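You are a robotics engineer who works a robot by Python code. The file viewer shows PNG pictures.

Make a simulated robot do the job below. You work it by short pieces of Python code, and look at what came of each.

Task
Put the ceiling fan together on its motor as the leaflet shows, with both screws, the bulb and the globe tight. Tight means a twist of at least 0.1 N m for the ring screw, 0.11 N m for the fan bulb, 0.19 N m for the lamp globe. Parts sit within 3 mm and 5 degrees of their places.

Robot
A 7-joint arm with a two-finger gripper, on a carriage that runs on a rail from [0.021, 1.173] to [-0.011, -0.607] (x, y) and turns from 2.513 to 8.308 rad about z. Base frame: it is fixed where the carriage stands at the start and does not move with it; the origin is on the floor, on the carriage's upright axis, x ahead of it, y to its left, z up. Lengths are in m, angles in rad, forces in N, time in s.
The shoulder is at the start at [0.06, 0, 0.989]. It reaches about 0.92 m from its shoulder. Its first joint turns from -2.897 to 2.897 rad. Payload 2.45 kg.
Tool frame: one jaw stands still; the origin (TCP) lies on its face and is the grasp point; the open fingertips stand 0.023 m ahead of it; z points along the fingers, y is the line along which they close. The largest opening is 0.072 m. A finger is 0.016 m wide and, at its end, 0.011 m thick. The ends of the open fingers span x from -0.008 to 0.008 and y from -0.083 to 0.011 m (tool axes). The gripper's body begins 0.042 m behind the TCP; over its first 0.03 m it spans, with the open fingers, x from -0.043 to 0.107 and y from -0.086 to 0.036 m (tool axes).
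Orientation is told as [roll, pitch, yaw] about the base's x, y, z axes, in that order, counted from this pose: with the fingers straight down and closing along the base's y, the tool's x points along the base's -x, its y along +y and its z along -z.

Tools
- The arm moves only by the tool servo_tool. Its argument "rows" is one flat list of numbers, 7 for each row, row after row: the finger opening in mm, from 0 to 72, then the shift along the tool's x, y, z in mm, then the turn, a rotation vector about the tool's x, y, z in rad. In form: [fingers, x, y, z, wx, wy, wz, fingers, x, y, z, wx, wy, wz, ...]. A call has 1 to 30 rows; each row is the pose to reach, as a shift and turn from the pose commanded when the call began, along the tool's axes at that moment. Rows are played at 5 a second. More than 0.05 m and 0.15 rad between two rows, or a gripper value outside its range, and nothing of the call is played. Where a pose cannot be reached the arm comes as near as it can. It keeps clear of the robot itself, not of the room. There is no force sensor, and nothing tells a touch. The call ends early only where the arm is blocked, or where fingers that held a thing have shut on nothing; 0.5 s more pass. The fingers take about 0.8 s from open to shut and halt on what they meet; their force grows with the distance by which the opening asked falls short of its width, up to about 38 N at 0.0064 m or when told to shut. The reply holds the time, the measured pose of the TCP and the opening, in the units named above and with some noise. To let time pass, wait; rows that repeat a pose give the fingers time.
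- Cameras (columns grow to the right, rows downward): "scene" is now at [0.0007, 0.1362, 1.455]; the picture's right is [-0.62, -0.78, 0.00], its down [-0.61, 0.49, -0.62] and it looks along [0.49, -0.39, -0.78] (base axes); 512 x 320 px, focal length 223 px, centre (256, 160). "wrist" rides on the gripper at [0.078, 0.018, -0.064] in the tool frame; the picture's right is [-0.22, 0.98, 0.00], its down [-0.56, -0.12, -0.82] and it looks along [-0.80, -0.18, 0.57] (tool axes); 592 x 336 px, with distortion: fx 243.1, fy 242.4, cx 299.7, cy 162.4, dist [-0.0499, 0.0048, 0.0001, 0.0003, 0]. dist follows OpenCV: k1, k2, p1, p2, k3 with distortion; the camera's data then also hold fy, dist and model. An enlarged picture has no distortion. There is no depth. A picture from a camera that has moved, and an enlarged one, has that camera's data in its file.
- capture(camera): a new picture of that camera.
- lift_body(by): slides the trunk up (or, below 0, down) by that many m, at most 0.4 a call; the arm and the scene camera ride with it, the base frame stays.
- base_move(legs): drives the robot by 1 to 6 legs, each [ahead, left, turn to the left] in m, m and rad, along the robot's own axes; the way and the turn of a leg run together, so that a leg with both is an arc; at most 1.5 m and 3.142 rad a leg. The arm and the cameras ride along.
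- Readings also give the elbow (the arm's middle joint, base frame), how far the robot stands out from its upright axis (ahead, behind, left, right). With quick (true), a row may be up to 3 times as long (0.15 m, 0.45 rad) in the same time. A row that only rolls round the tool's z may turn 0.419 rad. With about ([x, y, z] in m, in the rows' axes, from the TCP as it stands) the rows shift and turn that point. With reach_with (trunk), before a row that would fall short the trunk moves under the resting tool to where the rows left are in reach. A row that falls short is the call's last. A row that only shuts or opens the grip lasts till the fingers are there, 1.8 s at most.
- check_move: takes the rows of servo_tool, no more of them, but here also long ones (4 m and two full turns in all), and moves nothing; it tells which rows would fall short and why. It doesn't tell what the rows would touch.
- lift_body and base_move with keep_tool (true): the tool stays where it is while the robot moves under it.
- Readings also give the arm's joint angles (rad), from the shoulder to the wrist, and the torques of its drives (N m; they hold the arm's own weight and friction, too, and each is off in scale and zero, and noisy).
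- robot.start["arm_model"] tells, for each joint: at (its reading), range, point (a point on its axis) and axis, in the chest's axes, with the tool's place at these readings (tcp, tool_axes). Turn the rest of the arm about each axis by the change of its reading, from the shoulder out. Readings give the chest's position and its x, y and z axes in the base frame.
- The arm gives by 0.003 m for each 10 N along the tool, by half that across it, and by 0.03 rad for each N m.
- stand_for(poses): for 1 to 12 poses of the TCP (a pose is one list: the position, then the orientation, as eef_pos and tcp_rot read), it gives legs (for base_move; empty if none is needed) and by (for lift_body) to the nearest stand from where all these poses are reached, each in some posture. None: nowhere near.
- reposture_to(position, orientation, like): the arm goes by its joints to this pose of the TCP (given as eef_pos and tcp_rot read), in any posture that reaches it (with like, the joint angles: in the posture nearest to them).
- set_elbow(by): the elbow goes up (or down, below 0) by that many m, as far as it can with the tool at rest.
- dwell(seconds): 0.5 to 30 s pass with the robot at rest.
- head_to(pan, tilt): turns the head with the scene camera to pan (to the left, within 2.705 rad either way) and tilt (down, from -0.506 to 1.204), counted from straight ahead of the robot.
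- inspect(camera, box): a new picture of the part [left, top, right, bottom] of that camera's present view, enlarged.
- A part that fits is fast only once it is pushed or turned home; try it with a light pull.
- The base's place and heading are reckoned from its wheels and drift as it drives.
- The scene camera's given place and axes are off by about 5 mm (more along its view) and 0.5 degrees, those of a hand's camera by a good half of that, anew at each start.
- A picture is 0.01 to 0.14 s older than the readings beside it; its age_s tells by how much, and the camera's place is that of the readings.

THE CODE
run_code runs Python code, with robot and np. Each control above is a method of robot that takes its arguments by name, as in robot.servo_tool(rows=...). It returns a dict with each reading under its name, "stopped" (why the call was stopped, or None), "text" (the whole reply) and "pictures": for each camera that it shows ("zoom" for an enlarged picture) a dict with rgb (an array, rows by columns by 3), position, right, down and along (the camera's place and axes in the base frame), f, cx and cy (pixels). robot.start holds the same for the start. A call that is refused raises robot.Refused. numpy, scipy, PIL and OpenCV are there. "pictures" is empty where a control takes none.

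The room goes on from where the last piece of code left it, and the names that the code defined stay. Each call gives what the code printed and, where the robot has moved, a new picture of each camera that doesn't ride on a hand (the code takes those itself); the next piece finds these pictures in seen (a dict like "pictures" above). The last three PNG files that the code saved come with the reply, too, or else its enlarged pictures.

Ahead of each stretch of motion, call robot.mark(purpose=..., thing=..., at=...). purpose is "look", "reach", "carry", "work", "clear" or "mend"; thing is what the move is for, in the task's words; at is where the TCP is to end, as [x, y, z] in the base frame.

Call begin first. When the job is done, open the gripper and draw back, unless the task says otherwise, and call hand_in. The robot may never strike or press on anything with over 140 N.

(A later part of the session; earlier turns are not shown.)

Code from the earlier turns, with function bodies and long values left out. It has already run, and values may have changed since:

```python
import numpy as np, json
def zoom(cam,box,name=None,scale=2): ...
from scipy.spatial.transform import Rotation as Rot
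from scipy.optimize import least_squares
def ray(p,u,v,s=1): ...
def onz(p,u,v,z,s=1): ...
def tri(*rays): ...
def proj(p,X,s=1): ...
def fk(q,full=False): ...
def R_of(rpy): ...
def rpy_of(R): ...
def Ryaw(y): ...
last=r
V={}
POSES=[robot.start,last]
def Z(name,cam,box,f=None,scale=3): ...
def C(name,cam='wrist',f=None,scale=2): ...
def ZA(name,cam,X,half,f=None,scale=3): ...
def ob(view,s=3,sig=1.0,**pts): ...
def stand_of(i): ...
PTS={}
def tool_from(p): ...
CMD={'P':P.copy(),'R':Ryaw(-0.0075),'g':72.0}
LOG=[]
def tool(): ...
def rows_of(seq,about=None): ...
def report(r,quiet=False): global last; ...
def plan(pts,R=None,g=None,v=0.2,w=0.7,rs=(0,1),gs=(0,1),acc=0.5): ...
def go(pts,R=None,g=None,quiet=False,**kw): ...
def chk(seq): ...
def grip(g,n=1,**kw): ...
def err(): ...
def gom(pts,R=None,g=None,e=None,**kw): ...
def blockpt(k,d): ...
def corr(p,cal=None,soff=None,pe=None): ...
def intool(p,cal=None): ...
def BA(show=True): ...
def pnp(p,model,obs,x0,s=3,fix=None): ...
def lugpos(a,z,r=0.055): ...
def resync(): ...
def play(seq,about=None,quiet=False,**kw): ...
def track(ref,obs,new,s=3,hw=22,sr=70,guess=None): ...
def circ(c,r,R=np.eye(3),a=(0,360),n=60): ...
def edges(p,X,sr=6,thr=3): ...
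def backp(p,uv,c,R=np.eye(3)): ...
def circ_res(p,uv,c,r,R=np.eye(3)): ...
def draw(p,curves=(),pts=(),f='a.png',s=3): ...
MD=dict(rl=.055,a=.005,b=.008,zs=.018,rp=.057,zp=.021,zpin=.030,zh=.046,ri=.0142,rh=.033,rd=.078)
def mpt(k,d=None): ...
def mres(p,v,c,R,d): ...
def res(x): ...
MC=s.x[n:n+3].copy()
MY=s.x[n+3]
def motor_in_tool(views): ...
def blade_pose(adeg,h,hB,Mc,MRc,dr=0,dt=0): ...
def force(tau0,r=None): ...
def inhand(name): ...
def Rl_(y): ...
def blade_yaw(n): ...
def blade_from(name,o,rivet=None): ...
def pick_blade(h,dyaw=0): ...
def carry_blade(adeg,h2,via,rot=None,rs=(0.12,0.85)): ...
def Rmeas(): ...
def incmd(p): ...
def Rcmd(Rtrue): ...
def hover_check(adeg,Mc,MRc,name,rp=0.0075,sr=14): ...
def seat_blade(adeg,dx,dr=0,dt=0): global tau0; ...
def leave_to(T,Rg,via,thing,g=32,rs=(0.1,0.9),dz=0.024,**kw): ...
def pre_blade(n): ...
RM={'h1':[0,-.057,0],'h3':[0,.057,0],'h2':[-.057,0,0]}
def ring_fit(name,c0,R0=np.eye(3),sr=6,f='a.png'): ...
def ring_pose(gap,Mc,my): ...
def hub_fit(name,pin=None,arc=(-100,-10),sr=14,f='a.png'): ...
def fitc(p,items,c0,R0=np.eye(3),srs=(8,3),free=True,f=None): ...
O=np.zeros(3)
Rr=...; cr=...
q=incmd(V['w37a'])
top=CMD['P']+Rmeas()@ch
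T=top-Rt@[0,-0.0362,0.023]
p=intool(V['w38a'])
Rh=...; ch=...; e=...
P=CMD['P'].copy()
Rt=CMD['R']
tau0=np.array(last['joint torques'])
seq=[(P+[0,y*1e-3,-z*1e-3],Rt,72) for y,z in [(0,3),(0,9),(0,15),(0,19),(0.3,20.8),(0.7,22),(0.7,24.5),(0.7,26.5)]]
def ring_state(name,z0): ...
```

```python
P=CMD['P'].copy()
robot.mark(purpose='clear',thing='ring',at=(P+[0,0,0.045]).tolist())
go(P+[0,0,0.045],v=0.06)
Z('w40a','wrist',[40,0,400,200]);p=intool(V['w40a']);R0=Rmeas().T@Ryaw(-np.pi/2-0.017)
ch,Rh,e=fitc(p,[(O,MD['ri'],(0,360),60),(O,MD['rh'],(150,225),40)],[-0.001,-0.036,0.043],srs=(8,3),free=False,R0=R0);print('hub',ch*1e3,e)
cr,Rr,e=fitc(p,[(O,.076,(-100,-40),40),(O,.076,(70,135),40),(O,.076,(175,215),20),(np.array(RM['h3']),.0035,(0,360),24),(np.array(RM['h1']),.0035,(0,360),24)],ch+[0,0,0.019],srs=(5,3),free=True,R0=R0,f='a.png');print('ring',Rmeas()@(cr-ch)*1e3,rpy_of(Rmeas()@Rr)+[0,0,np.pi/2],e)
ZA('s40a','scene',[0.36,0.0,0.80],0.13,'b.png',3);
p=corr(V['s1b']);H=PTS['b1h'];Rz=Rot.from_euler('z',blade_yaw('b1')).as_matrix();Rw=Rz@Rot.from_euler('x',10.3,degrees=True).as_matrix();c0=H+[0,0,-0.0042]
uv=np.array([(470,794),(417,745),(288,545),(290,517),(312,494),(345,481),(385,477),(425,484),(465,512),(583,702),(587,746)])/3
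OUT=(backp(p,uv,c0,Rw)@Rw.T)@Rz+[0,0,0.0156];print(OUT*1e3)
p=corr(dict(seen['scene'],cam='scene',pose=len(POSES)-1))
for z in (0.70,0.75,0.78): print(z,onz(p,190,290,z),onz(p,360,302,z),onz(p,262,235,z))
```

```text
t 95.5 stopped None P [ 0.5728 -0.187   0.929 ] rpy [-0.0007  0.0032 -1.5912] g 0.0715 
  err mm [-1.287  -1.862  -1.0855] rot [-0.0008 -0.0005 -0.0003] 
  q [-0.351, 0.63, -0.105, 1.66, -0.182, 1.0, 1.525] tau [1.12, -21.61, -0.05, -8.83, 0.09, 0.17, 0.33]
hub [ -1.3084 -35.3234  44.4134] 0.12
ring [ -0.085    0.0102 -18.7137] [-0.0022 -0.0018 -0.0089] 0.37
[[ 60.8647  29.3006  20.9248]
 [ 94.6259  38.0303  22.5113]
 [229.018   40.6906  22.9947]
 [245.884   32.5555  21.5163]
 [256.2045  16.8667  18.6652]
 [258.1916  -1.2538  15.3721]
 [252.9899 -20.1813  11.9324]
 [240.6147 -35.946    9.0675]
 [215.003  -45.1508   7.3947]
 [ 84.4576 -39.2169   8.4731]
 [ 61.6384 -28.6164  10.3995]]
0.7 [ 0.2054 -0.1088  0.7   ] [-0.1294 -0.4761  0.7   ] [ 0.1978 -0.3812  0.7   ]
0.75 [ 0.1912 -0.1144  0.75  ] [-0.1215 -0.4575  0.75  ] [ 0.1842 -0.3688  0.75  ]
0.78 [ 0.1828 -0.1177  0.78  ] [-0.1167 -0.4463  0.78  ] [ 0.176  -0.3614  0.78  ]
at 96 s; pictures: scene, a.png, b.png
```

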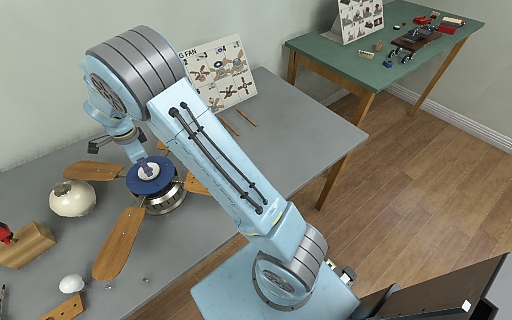

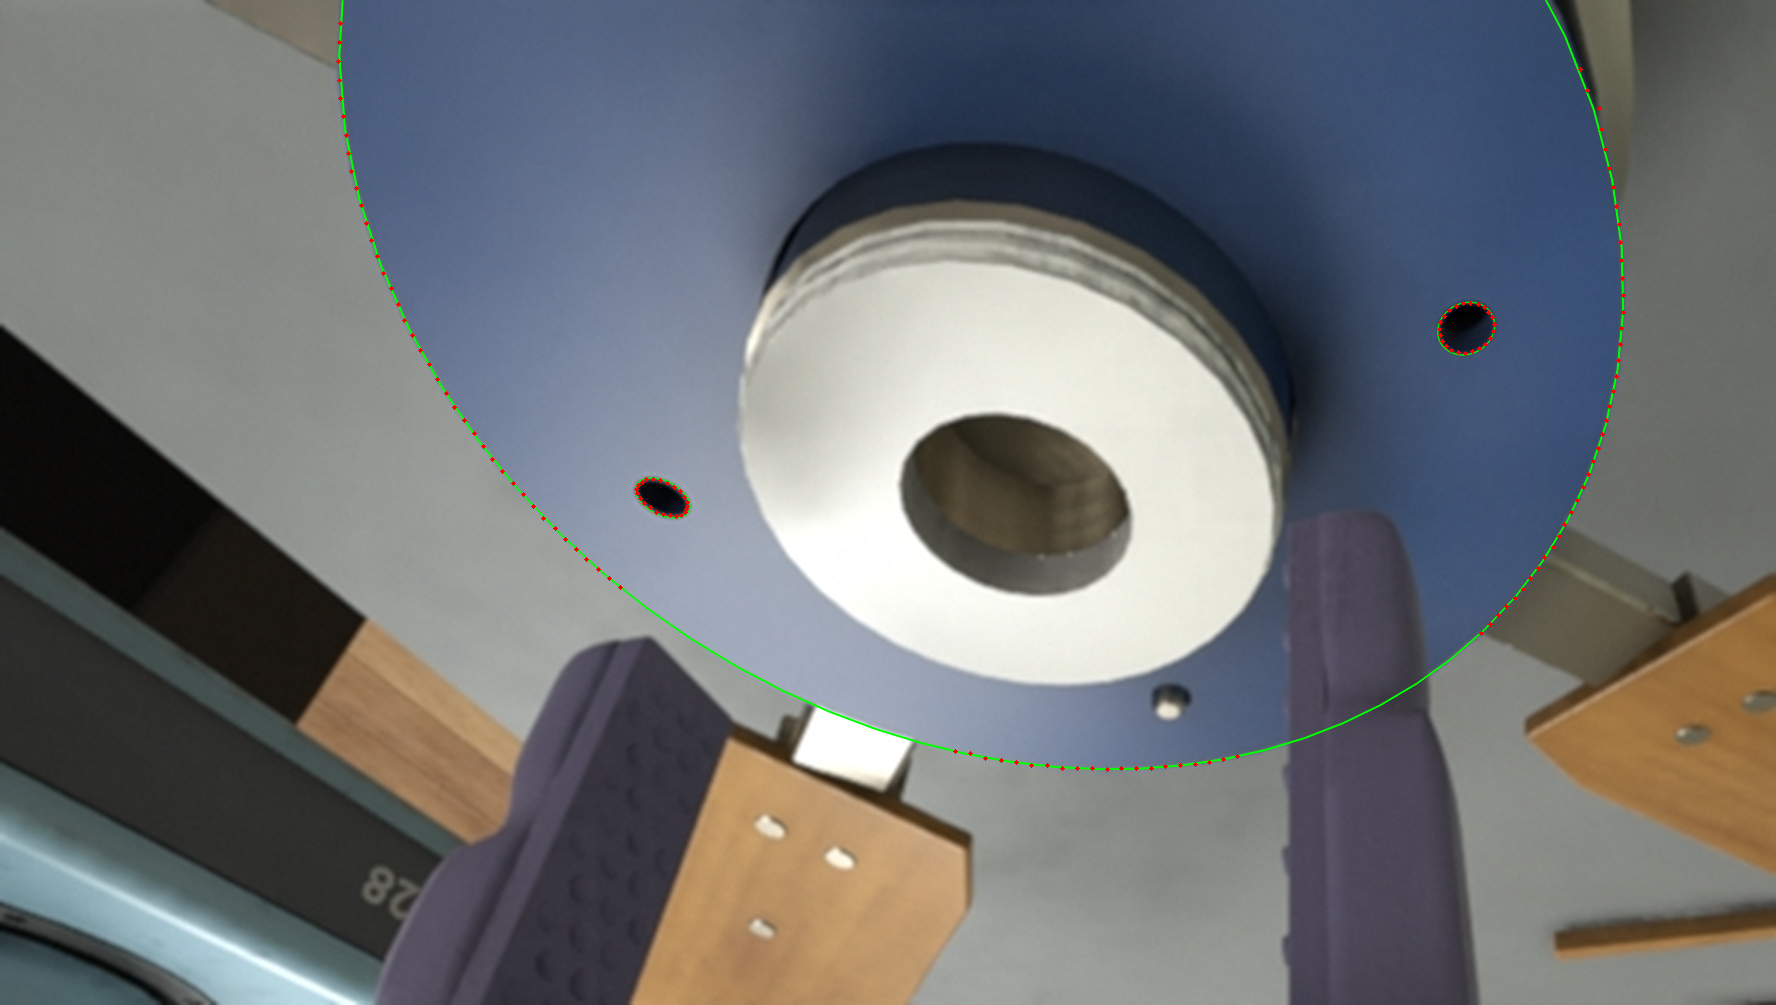

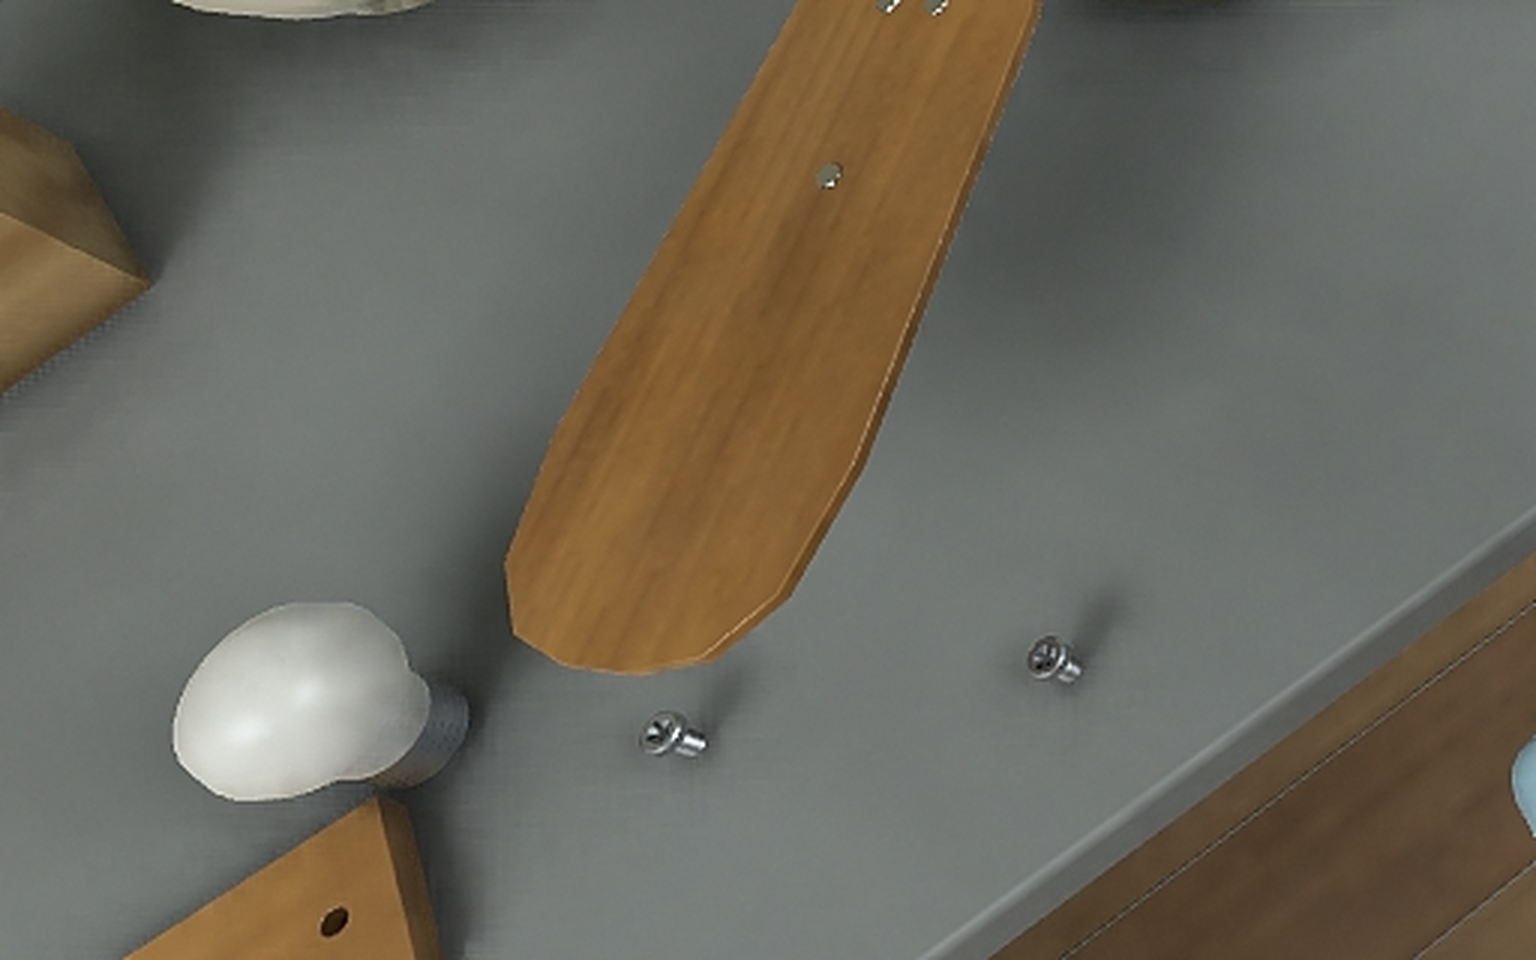

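```python
ob('s40a',sA=(1044,657),sB=(657,733));ob('s6a',sA=(1118,441),sB=(395,582))
ob('s31a',postA=(905,684),sock=(750,430),pin1=(504,618),pin2=(1040,340))
BA(False);print(PTS['sA'],PTS['sB'],PTS['sock'])
p=corr(V['w25c']);A=PTS['sA']
draw(p,[circ(A,.0047),circ(A-[0,0,.0015],.006),circ(A-[0,0,.0046],.006),circ(A-[0,0,.019],.003),circ(A-[0,0,.02],.0022)],f='a.png')
MCb=PTS['sock']-[0,0,MD['zh']]
Rb135=Rot.from_euler('z',3*np.pi/4+MY).as_matrix()@Rot.from_euler('y',0.025).as_matrix()
piv=MCb+Rot.from_euler('z',3*np.pi/4+MY).apply([0.077,0,0])
Rw=Rb135@Rot.from_euler('x',10.3,degrees=True).as_matrix();c0=piv+[0,0,0.0156]
p=corr(V['s40a']);print('rivet',proj(p,piv+Rb135@[0.113,0,0.0165],3))
uv=np.array([(793,0),(553,435),(505,565),(513,632),(565,664),(640,670),(705,653),(782,590),(855,457),(1033,0)])/3
BO=backp(p,uv,c0,Rw)@Rw.T+c0;print(BO)
BOd=np.vstack([np.linspace(BO[i],BO[i+1],25) for i in range(len(BO)-1)]);BOd=np.vstack([BOd,BOd-[0,0,0.004]])
print('bulb',tri(ray(corr(V['zbu']),745,240,3),ray(p,295,700,3)))
def dbox(Q,lo,hi):
    d=np.maximum(np.array(lo)-Q,Q-np.array(hi));return np.linalg.norm(np.maximum(d,0),axis=1)+np.minimum(d.max(1),0)
def dcyl(Q,r,z0,z1):
    d=np.stack([np.linalg.norm(Q[:,:2],axis=1)-r,np.maximum(z0-Q[:,2],Q[:,2]-z1)],1);return np.linalg.norm(np.maximum(d,0),axis=1)+np.minimum(d.max(1),0)
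def clear(P,R,X,g=0.02):
    Q=(X-P)@R
    return min(dbox(Q,[-.01,-g-.016,-.045],[.01,.016,.023]).min(),dbox(Q,[-.021,-.086,-.10],[.021,.036,-.042]).min(),dbox(Q,[-.043,-.03,-.10],[0,.022,-.05]).min(),dcyl(Q,.044,-.14,-.088).min(),dcyl(Q,.085,-.24,-.14).min(),dbox(Q,[.03,-.005,-.10],[.107,.04,-.048]).min())
def Rtilt(yaw,t): return Ryaw(yaw)@Rot.from_rotvec([0,-t,0]).as_matrix()
for n in ('sA','sB'):
    print(n)
    for t in (10,15,20,25,30,35):
        row=[]
        for y in range(-100,81,15):
            R=Rtilt(np.radians(y),np.radians(t));row.append(round(1e3*clear(PTS[n]-[0,0,0.003]-R@[0,-0.006,0.017],R,BOd)))
        print(t,row)
print(list(range(-100,81,15)),Rtilt(0,0.3))
def boxl(lo,hi):
    import itertools
    c=np.array(list(itertools.product(*zip(lo,hi))));return [c[[i,j]] for i in range(8) for j in range(i+1,8) if bin(i^j).count('1')==1]
r,Pm,Rm,_,_=[l for l in LOG if abs(l[0]['time']-88.2)<0.05][0]
cv=boxl([-.021,-.086,-.10],[.021,.036,-.042])+boxl([-.043,-.03,-.10],[0,.022,-.05])+boxl([.03,-.005,-.10],[.107,.04,-.048])+[circ([0,0,-.088],.044),circ([0,0,-.14],.085)]
draw(corr(V['s34a']),[Pm+X@Rm.T for X in cv],f='b.png')
```

```text
wrist [-0.9738 -0.5054 -2.7863  0.381   8.0248  1.7279] sd [0.4438 0.4796 0.6361 1.4714 1.5903 1.2319]
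scene [ 1.0005  1.2338 -4.9875  7.0123 -4.7263  0.5805] sd [1.4041 1.5094 1.3552 1.8621 1.7801 1.7032]
{1: array([0., 0., 0.]), 0: array([-0.0012, -0.0004,  0.0016])} rms 0.5114896249784051
[ 0.2923 -0.0287  0.7598] [0.3402 0.0598 0.7598] [ 0.5354 -0.1866  0.8848]
rivet [[826.4968 175.5743]]
[[ 0.4657 -0.0581  0.8472]
 [ 0.3854  0.0302  0.8435]
 [ 0.3603  0.0479  0.8438]
 [ 0.3419  0.0497  0.8456]
 [ 0.3248  0.0405  0.8489]
 [ 0.3101  0.0254  0.8527]
 [ 0.3026  0.0112  0.8556]
 [ 0.3036 -0.0084  0.8584]
 [ 0.3222 -0.0328  0.8598]
 [ 0.4122 -0.1139  0.8613]]
bulb (array([0.3895, 0.118 , 0.7954]), [0.24, 0.24])
sA
10 [-18, -18, -18, -18, -13, -11, -12, -11, -9, -5, -8, -10, -17]
15 [-17, -17, -18, -15, -9, -8, -8, -5, -1, 2, -1, -4, -15]
20 [-16, -16, -17, -12, -7, -6, -3, 3, 7, 10, 6, 1, -8]
25 [-19, -15, -15, -7, -5, -2, 3, 10, 14, 17, 14, 8, -3]
30 [-19, -15, -10, -5, -1, 4, 10, 17, 21, 24, 21, 15, 3]
35 [-18, -14, -8, -2, 4, 10, 17, 23, 27, 30, 27, 22, 10]
sB
10 [-18, -17, -18, -18, -18, -18, -21, -21, -21, -21, -21, -21, -21]
15 [-12, -11, -11, -13, -14, -15, -21, -21, -21, -21, -21, -21, -21]
20 [-7, -4, -4, -6, -9, -11, -15, -20, -21, -21, -21, -21, -21]
25 [0, 2, 2, 1, -4, -7, -9, -16, -17, -18, -21, -21, -21]
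30 [6, 8, 8, 7, 2, -3, -6, -10, -14, -17, -21, -23, -23]
35 [12, 14, 14, 13, 8, 3, -2, -6, -10, -16, -22, -26, -26]
[-100, -85, -70, -55, -40, -25, -10, 5, 20, 35, 50, 65, 80] [[-0.9553  0.      0.2955]
 [ 0.      1.      0.    ]
 [-0.2955  0.     -0.9553]]
at 96 s; pictures: a.png, b.png
```

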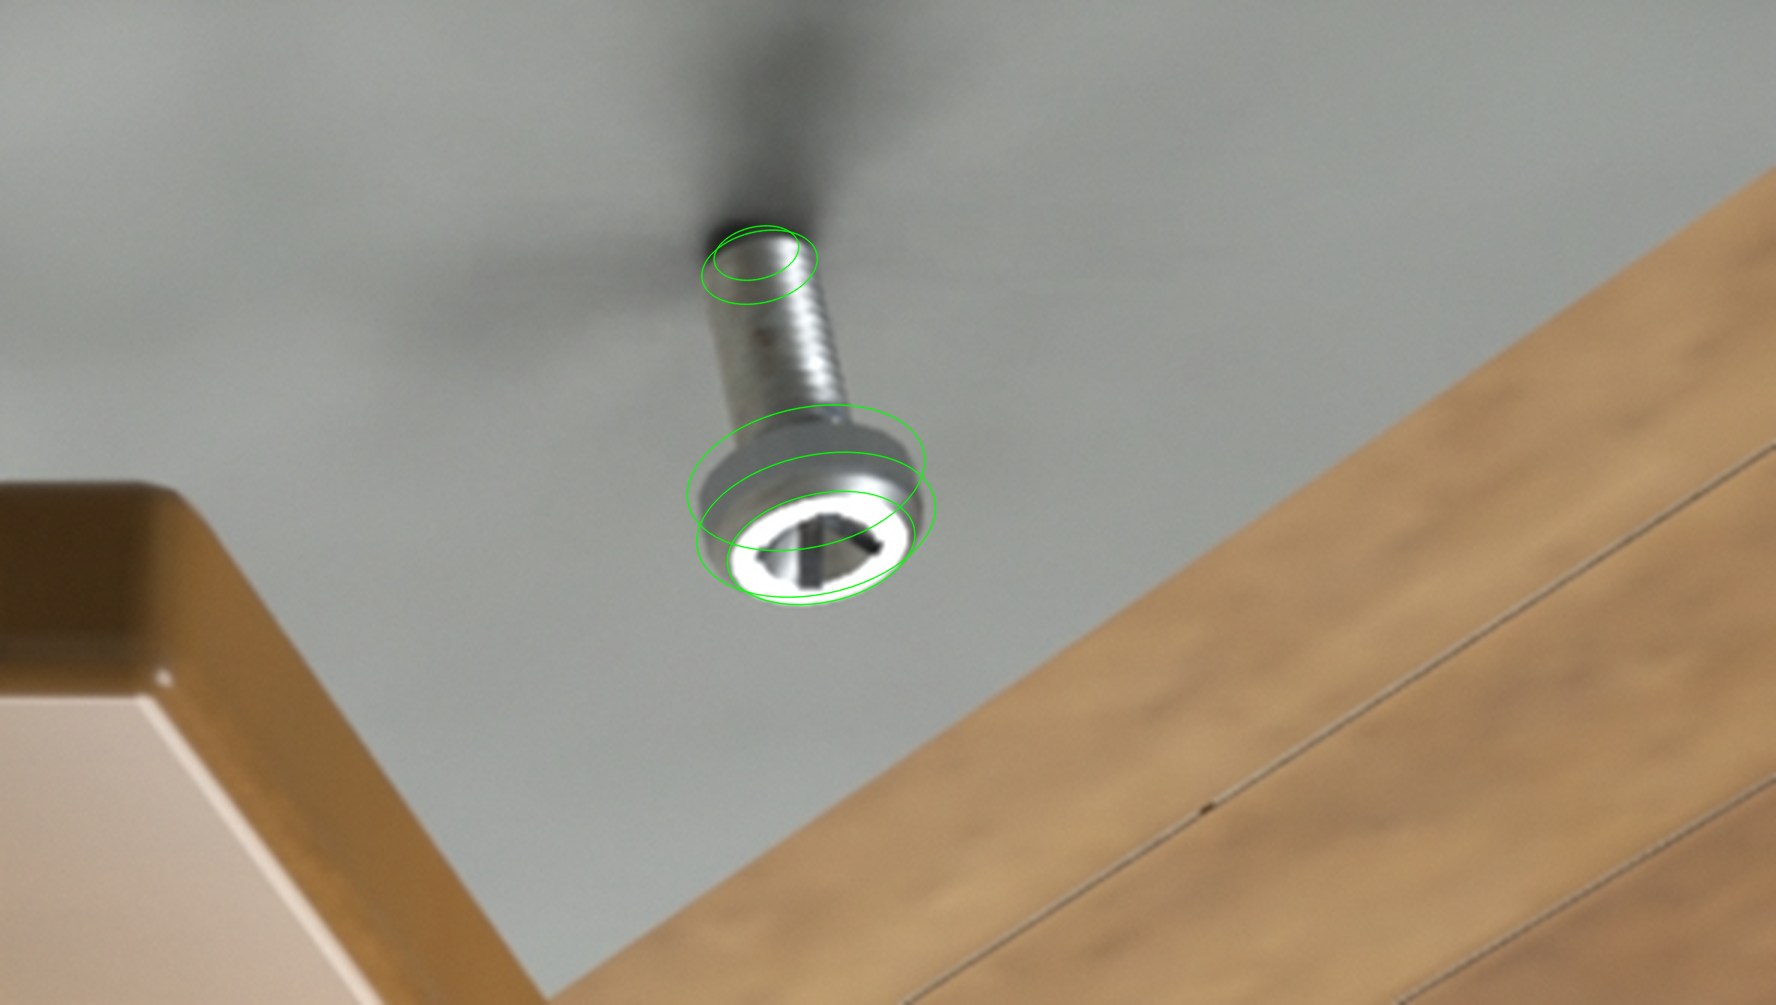

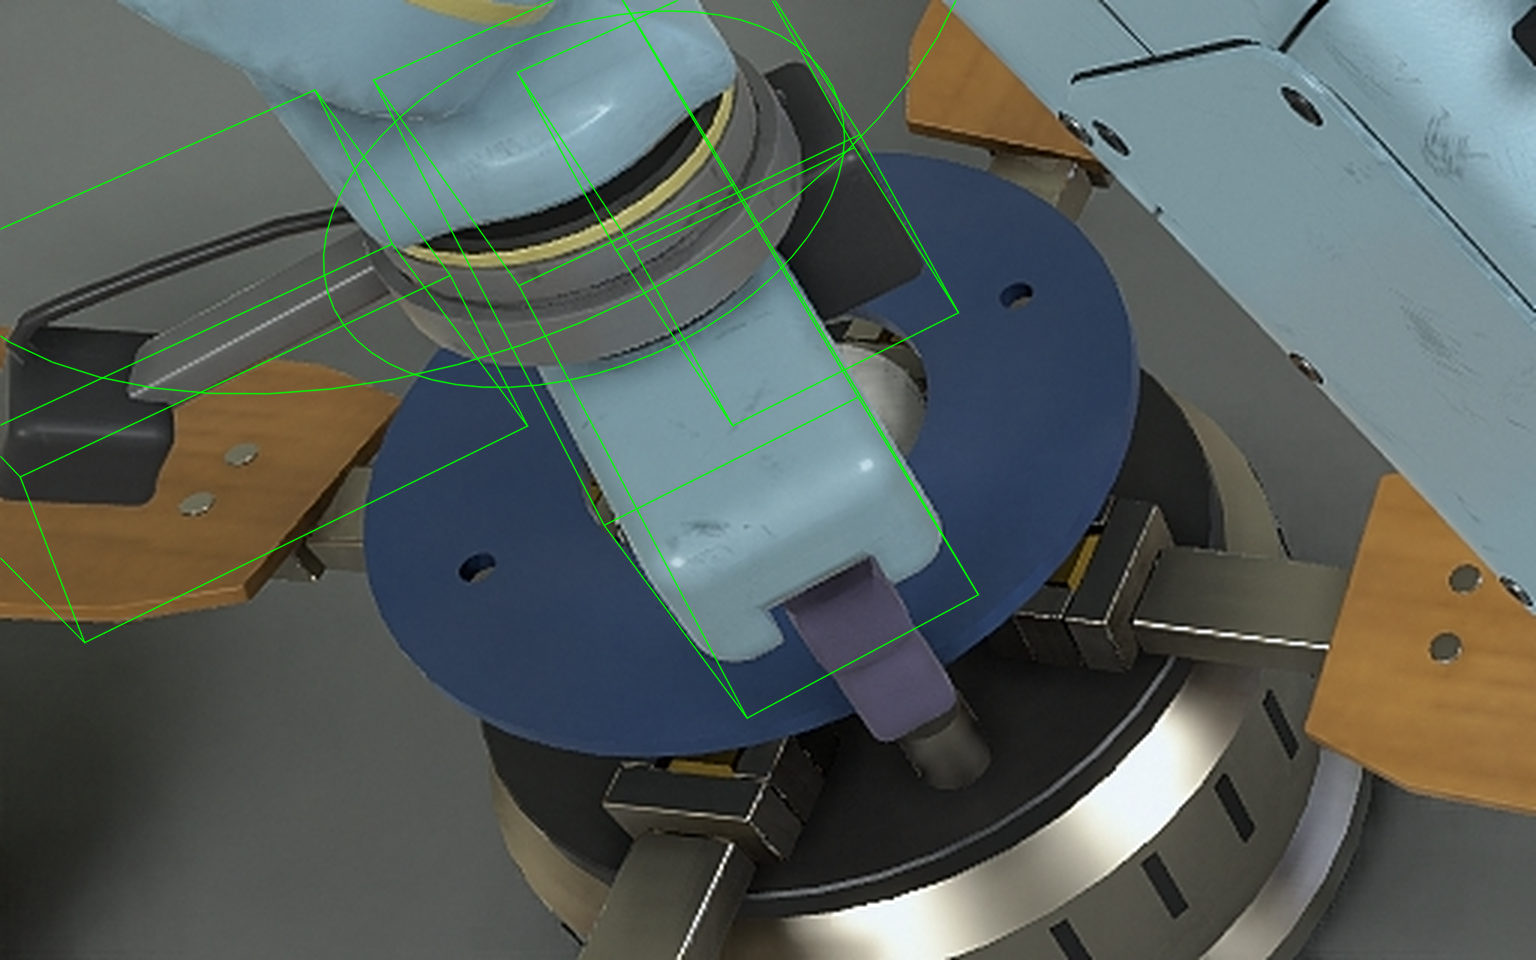

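```python
tA=np.radians(22);Rg=Rtilt(np.radians(33),tA);OFFS=np.array([0.0015,0.001,0.001])
GS=np.array([0.0,-0.0057,0.0175])      # head centre in the tool when gripped
hd=PTS['sA']+OFFS-[0,0,0.0027];Tg=hd-Rg@(GS-[0,0.004,0]);away=-np.array([np.cos(0.6),np.sin(0.6),0])
T=Tg+[0,0,0.02]+away*0.004;P=CMD['P']
seq=plan([P+[-0.06,0.03,0.02],Tg+away*0.012+[0,0,0.175],Tg+away*0.012+[0,0,0.12],Tg+away*0.012+[0,0,0.05],T],Rg,22,rs=(0.02,0.6),gs=(0.1,1),v=0.16,acc=0.7)
allB=np.vstack([(BOd-MCb)@Rot.from_euler('z',k*90,degrees=True).as_matrix().T+MCb for k in range(4)]+[circ(MCb+[0,0,0.0444],.033),circ(MCb+[0,0,0.025],.076)])
print([round(1e3*clear(P,R,allB)) for P,R,g in seq])
print(len(seq),robot.check_move(rows=rows_of(seq[:29]+[(Tg,Rg,22)]))['text'])
```

```text
[24, 26, 28, 30, 33, 37, 43, 52, 59, 63, 63, 62, 63, 63, 64, 64, 63, 62, 62, 52, 26, 22, 32, 20, 10, 8]
26 every row is in reach
at 96 s; pictures: scene
```

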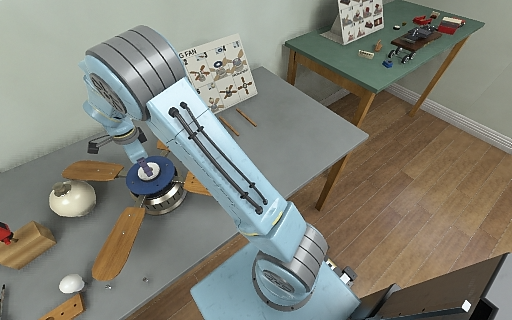

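```python
T=Tg+[0,0,0.02]+away*0.008;P=CMD['P']
seq=plan([P+[-0.06,0.03,0.02],Tg+away*0.014+[0,0,0.175],Tg+away*0.014+[0,0,0.12],Tg+away*0.015+[0,0,0.045],T],Rg,22,rs=(0.02,0.6),gs=(0.1,1),v=0.16,acc=0.7)
print(min([round(1e3*clear(P,R,allB)) for P,R,g in seq]))
robot.mark(purpose='reach',thing='ring screw',at=Tg.tolist())
play(seq)
def ZT(name,Xt,half,f=None,s=3):
    p=intool(V['w1']);u,v=proj(p,Xt)[0];h=half/((np.array(Xt)-p['position'])@p['along'])*p['f']
    return Z(name,'wrist',[max(0,u-h),max(0,v-h),min(592,u+h),min(336,v+h)],f,s)
C('w41',f='a.png');ZT('w41a',CMD['R'].T@(hd-[0,0,0.007]-CMD['P']),0.018,'b.png');ZA('s41a','scene',[0.3,-0.02,0.82],0.1,'c.png',2);
```

```text
12
t 101.6 stopped None P [ 0.2741 -0.0294  0.7932] rpy [-0.0012 -0.3855  0.58  ] g 0.0218 
  err mm [-2.2587 -1.7377 -1.1785] rot [-0.0001 -0.0019  0.0036] 
  q [-0.677, 0.707, 0.414, 2.498, -2.487, 0.649, 2.524] tau [0.96, -16.95, 2.43, -2.96, -0.03, 0.3, 0.27]
at 102 s; pictures: scene, a.png, b.png, c.png
```

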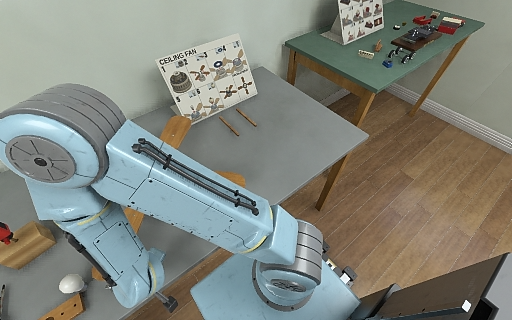

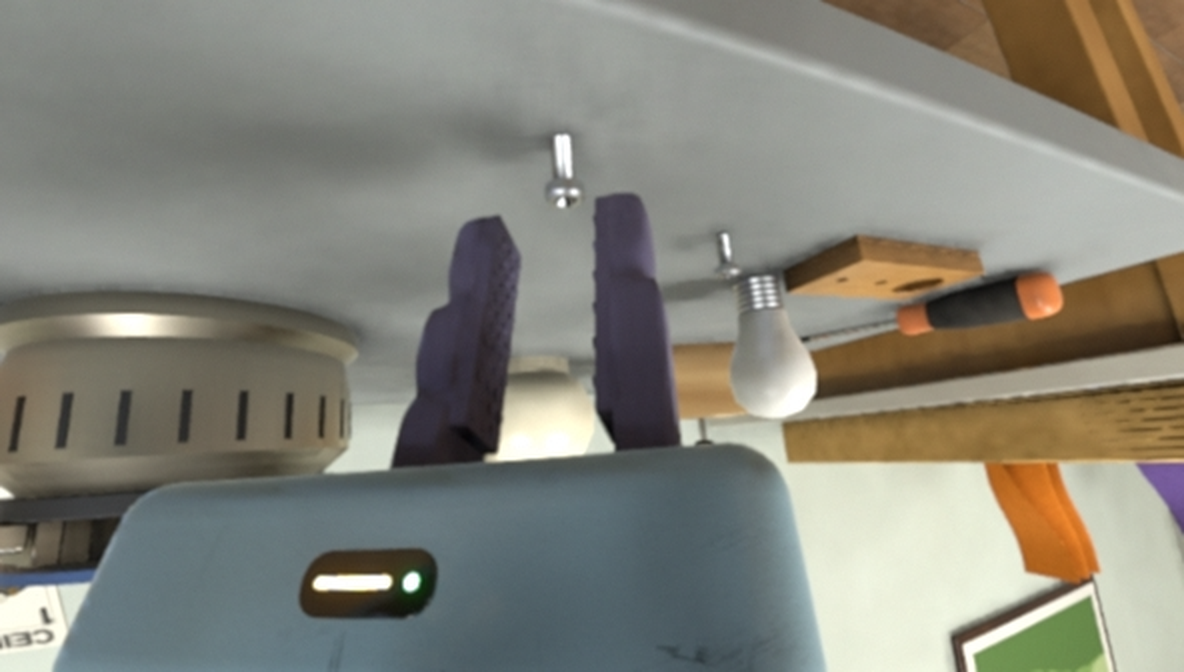

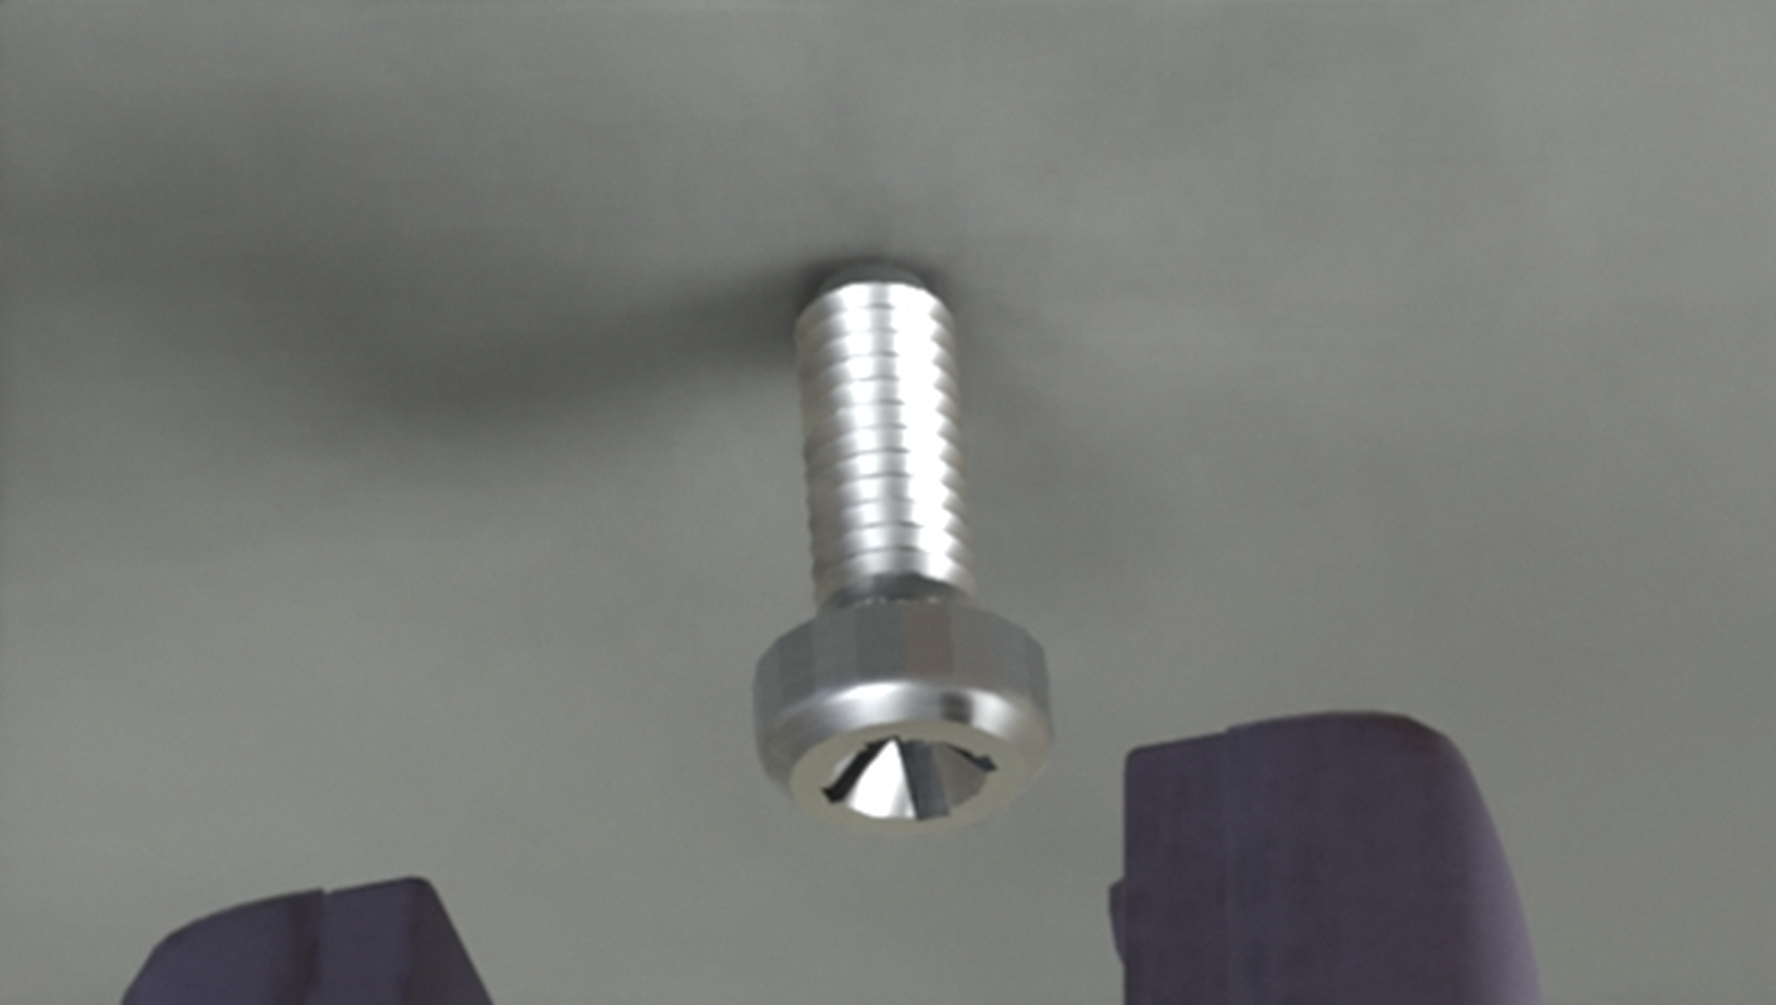

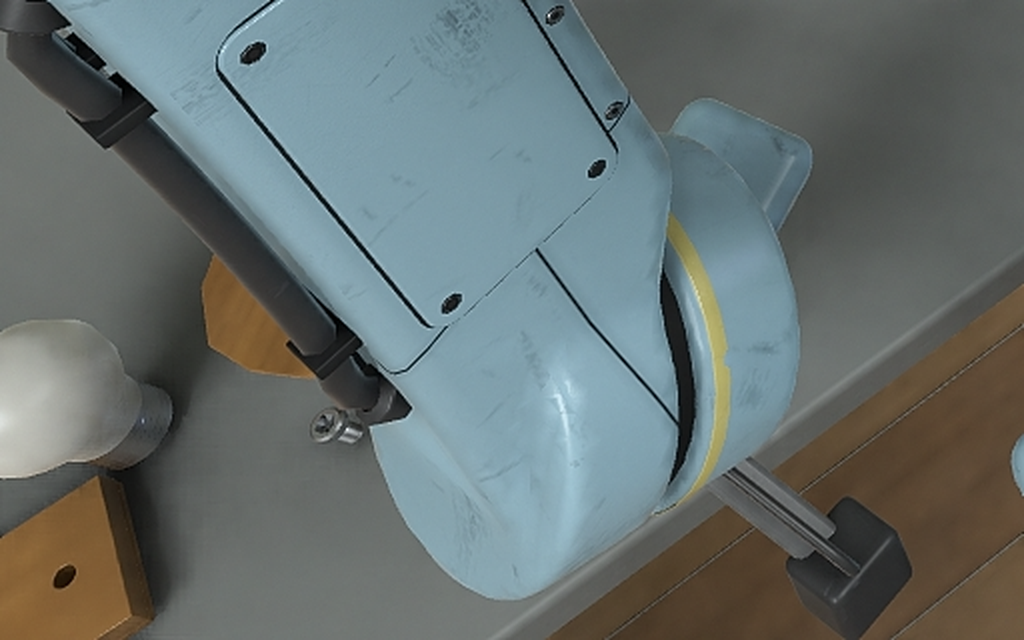

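```python
def sil_res(p,uv,c,R,prof):
    prof=np.array(prof,float);pr=np.vstack([np.linspace(prof[i],prof[i+1],30) for i in range(len(prof)-1)])
    x=(uv[:,0]-p['cx'])/p['f'];y=(uv[:,1]-p['cy'])/p['f']
    d=(p['along']+x[:,None]*p['right']+y[:,None]*p['down'])@R;d/=np.linalg.norm(d,axis=1)[:,None];o=R.T@(p['position']-c)
    t=(pr[None,:,1]-o[2])/d[:,2:3];Q=o[None,None,:2]+t[...,None]*d[:,None,:2];n=np.linalg.norm(Q,axis=2)
    k=np.abs(d[:,2:3])/np.sqrt(d[:,2:3]**2+((Q*d[:,None,:2]).sum(2)/n)**2)
    e=n-pr[None,:,0];i=e.argmin(1);j=np.arange(len(uv));return e[j,i]*k[j,i]
def sprof(d): return [(d[2],0),(d[0],-d[3]),(d[0],-d[4]),(d[1],-d[4]),(d[1],-d[5]+.001),(d[1]-.001,-d[5])]
S41=np.array([(875,258),(797,335),(805,470),(815,590),(955,320),(965,460),(974,585),(780,636),(1010,616),(754,690),(757,750),(1047,665),(1054,730),(800,812),(880,837),(950,830),(1020,795)])/3
S25=np.array([(706,275),(720,360),(735,435),(817,262),(832,335),(848,410),(720,460),(890,436),(699,500),(705,540),(916,468),(923,508),(745,592),(800,605),(860,595),(900,568),(760,226)])/3
def res(x):
    d=x[6:];return np.concatenate([sil_res(incmd(V['w41a']),S41,x[:3],np.eye(3),sprof(d))/5e-5,sil_res(corr(V['w25c']),S25,x[3:6],np.eye(3),sprof(d))/1e-4,(x[3:6]-PTS['sA'])/5e-4,[(x[2]-0.761)/0.001],(proj(incmd(V['w41a']),x[:3],3)[0]-[911,781])/3,(proj(corr(V['w25c']),x[3:6],3)[0]-[820,550])/2])
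s=least_squares(res,[*hd+[0,0,.0027],*PTS['sA'],.0055,.003,.0045,.0012,.004,.02],x_scale=1e-3);print(s.x*1e3,np.sqrt(np.mean(s.fun**2)),np.sqrt(np.diag(np.linalg.inv(s.jac.T@s.jac)))*1e3)
SD=s.x[6:].copy();top=s.x[:3].copy();print('expected',hd+[0,0,.0027])
Z('w41b','wrist',[345,110,420,215],'a.png');
```

```text
[295.1395 -26.8776 761.807  292.2089 -28.6497 759.9076   5.4411   2.9736   4.5412   1.1554   4.1649  20.3282] 0.7849959219727506 [0.5461 0.2005 0.3154 0.3182 0.2484 0.2995 0.0314 0.0212 0.0811 0.4004 0.0806 0.1151]
expected [ 0.2938 -0.0277  0.7608]
at 102 s; pictures: a.png
```

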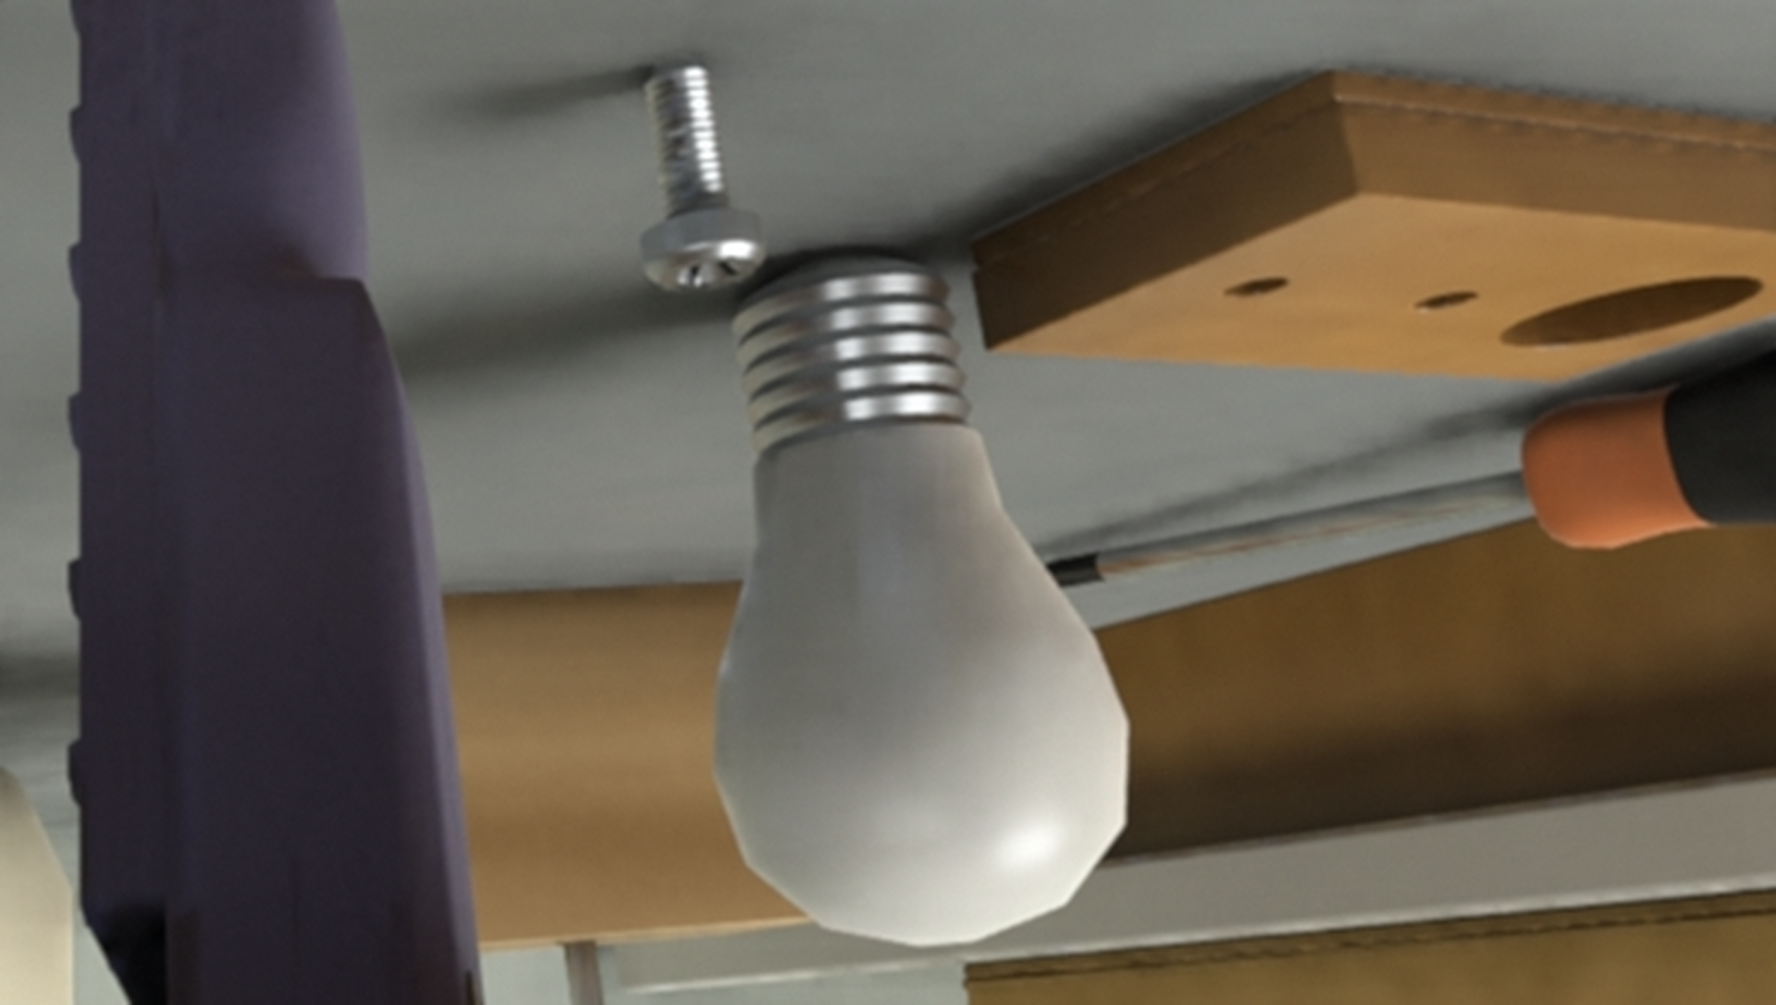

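```python
GS=np.array([0.0005,-0.0058,0.0185])
Rg=Rtilt(np.radians(33),tA);hd=top-[0,0,0.0027];T=hd-Rg@(GS-[0,0.002,0]);s=Rg@[0,0.002,0]
go([T+s+[0,0,0.008],T],Rcmd(Rg),17,v=0.035,gs=(0.7,1))
ZT('w42a',CMD['R'].T@(hd-[0,0,0.006]-CMD['P']),0.016,'b.png');
```

```text
t 103.0 stopped None P [ 0.2838 -0.0246  0.7762] rpy [ 0.0017 -0.3836  0.5782] g 0.017 
  err mm [-1.7054 -0.7843 -0.2186] rot [ 0.0016 -0.0006  0.0057] 
  q [-0.661, 0.764, 0.41, 2.468, -2.527, 0.677, 2.52] tau [2.01, -16.92, 2.37, -3.2, -0.04, 0.36, 0.21]
at 103 s; pictures: scene, b.png
```

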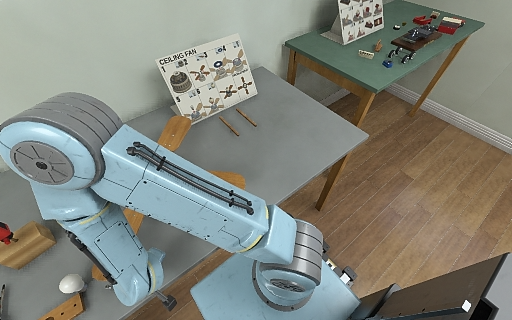

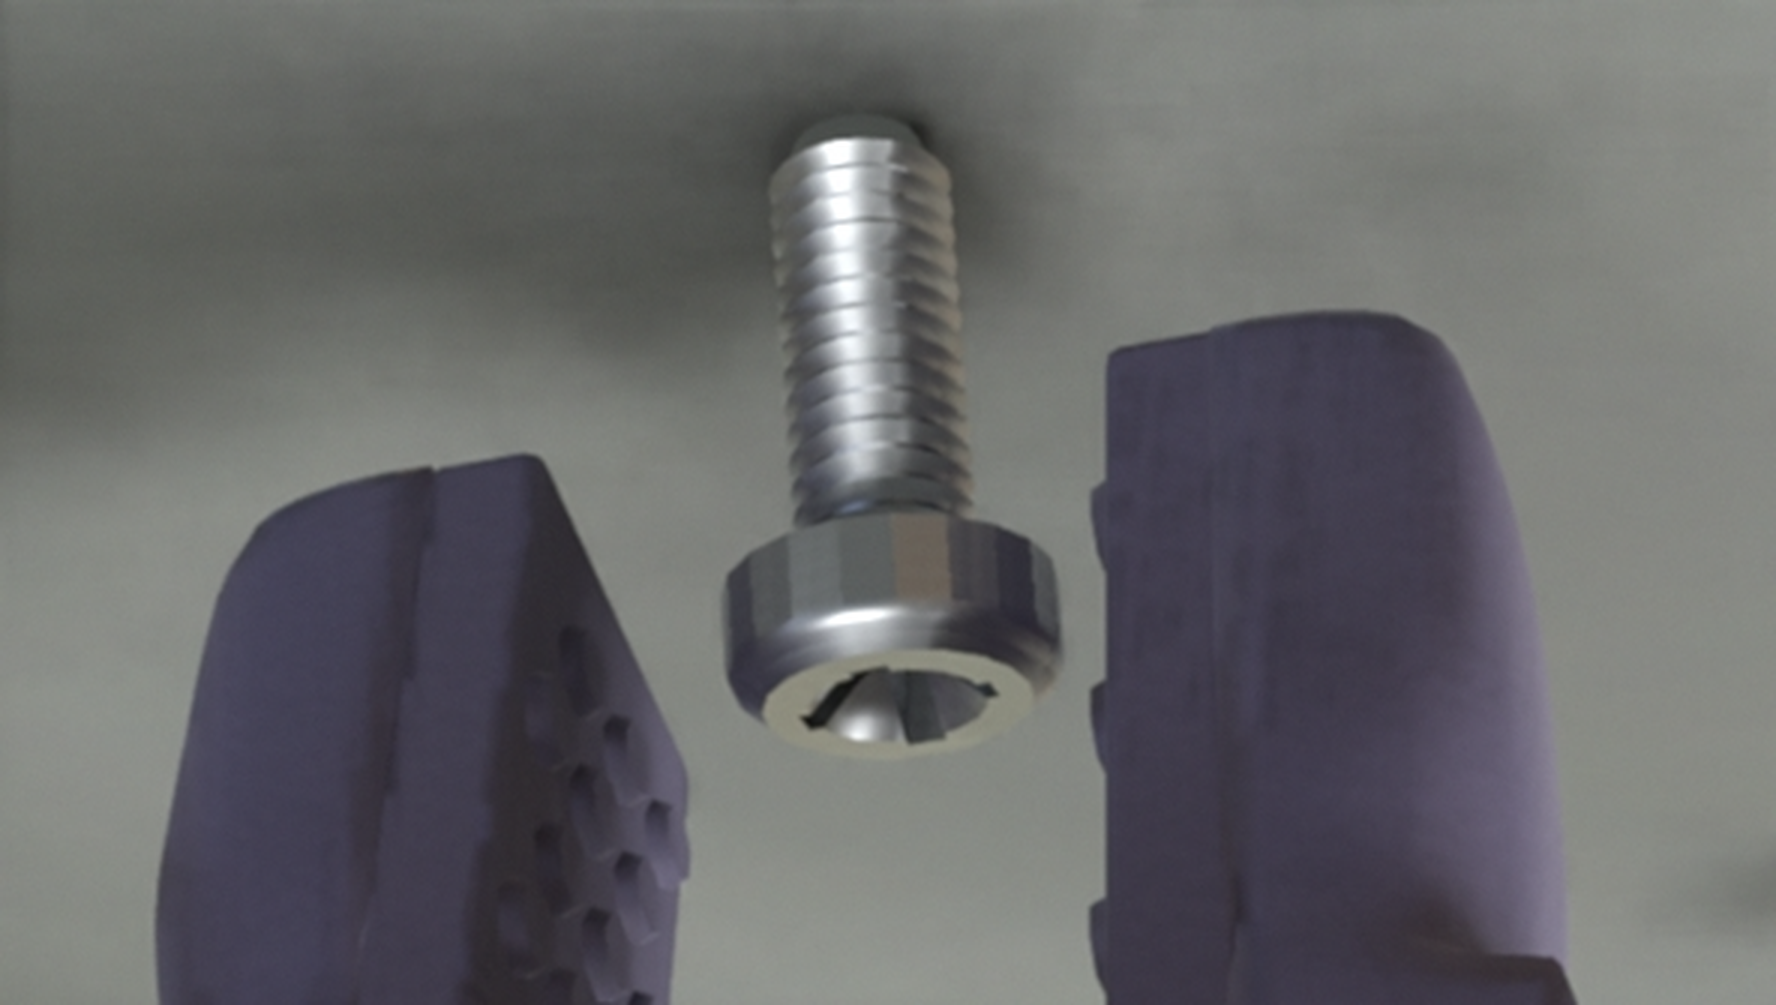

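```python
def screw_fit(name,S,tc,x0,R0,free=0.002,f=None):
    p=intool(V[name]);S=np.array(S)/3
    def res(x):
        R=Rot.from_rotvec(R0@[x[3],x[4],0]).as_matrix()@R0
        return np.concatenate([sil_res(p,S,x[:3],R,sprof(SD))/5e-5,(proj(p,x[:3],3)[0]-tc)/3,x[3:]/free])
    s=least_squares(res,[*x0,0,0],x_scale=1e-3,loss='soft_l1');R=Rot.from_rotvec(R0@[s.x[3],s.x[4],0]).as_matrix()@R0
    print('screw top',s.x[:3]*1e3,'tilt',s.x[3:],'rms',np.sqrt(np.mean(s.fun**2)).round(2),'sd',np.sqrt(np.diag(np.linalg.inv(s.jac.T@s.jac)))*1e3)
    if f: draw(p,[circ(s.x[:3]+R@[0,0,z],r,R) for r,z in sprof(SD)],[S],f)
    return s.x[:3],R
R0=Rmeas().T@Rot.from_euler('z',33,degrees=True).as_matrix()
st,Rs=screw_fit('w42a',[(860,114),(769,195),(779,320),(790,465),(950,185),(961,330),(972,490),(755,549),(1020,533),(722,600),(726,660),(1057,580),(1064,645),(775,732),(870,760),(950,752),(1025,716)],(898,706),[0,-0.008,0.016],R0)
hc=st-Rs@[0,0,0.0027];print(hc*1e3,inhand('w28a'))
T=CMD['P']+CMD['R']@[0,hc[1]+0.0058,0]
play([(T,CMD['R'],17),(T,CMD['R'],0)])
ZT('w43a',hc+[0,0.002,0.005],0.016,'b.png');
```

```text
screw top [-1.0656 -8.0311 18.2384] tilt [-0.0006 -0.0003] rms 1.06 sd [0.244  0.0813 0.2671 1.8772 1.9646]
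12 free [ 0.0479 -0.0104  0.0044] [-0.0017 -0.0139 -0.0039] 4.4
fixed [ 0.0479 -0.0104  0.0043] [-0.0001 -0.004  -0.0017] 4.4
[-0.0542 -8.0335 20.7418] [ 0.0479 -0.0104  0.0043]
t 103.9 stopped None P [ 0.2848 -0.0256  0.7753] rpy [-0.     -0.3832  0.5681] g 0.0096 
  err mm [-1.8937  0.1604 -1.1301] rot [ 0.     -0.0011 -0.0051] 
  q [-0.644, 0.77, 0.431, 2.47, -2.515, 0.693, 2.501] tau [1.4, -17.25, 2.6, -2.84, -0.03, 0.24, 0.28]
at 104 s; pictures: scene, b.png
```

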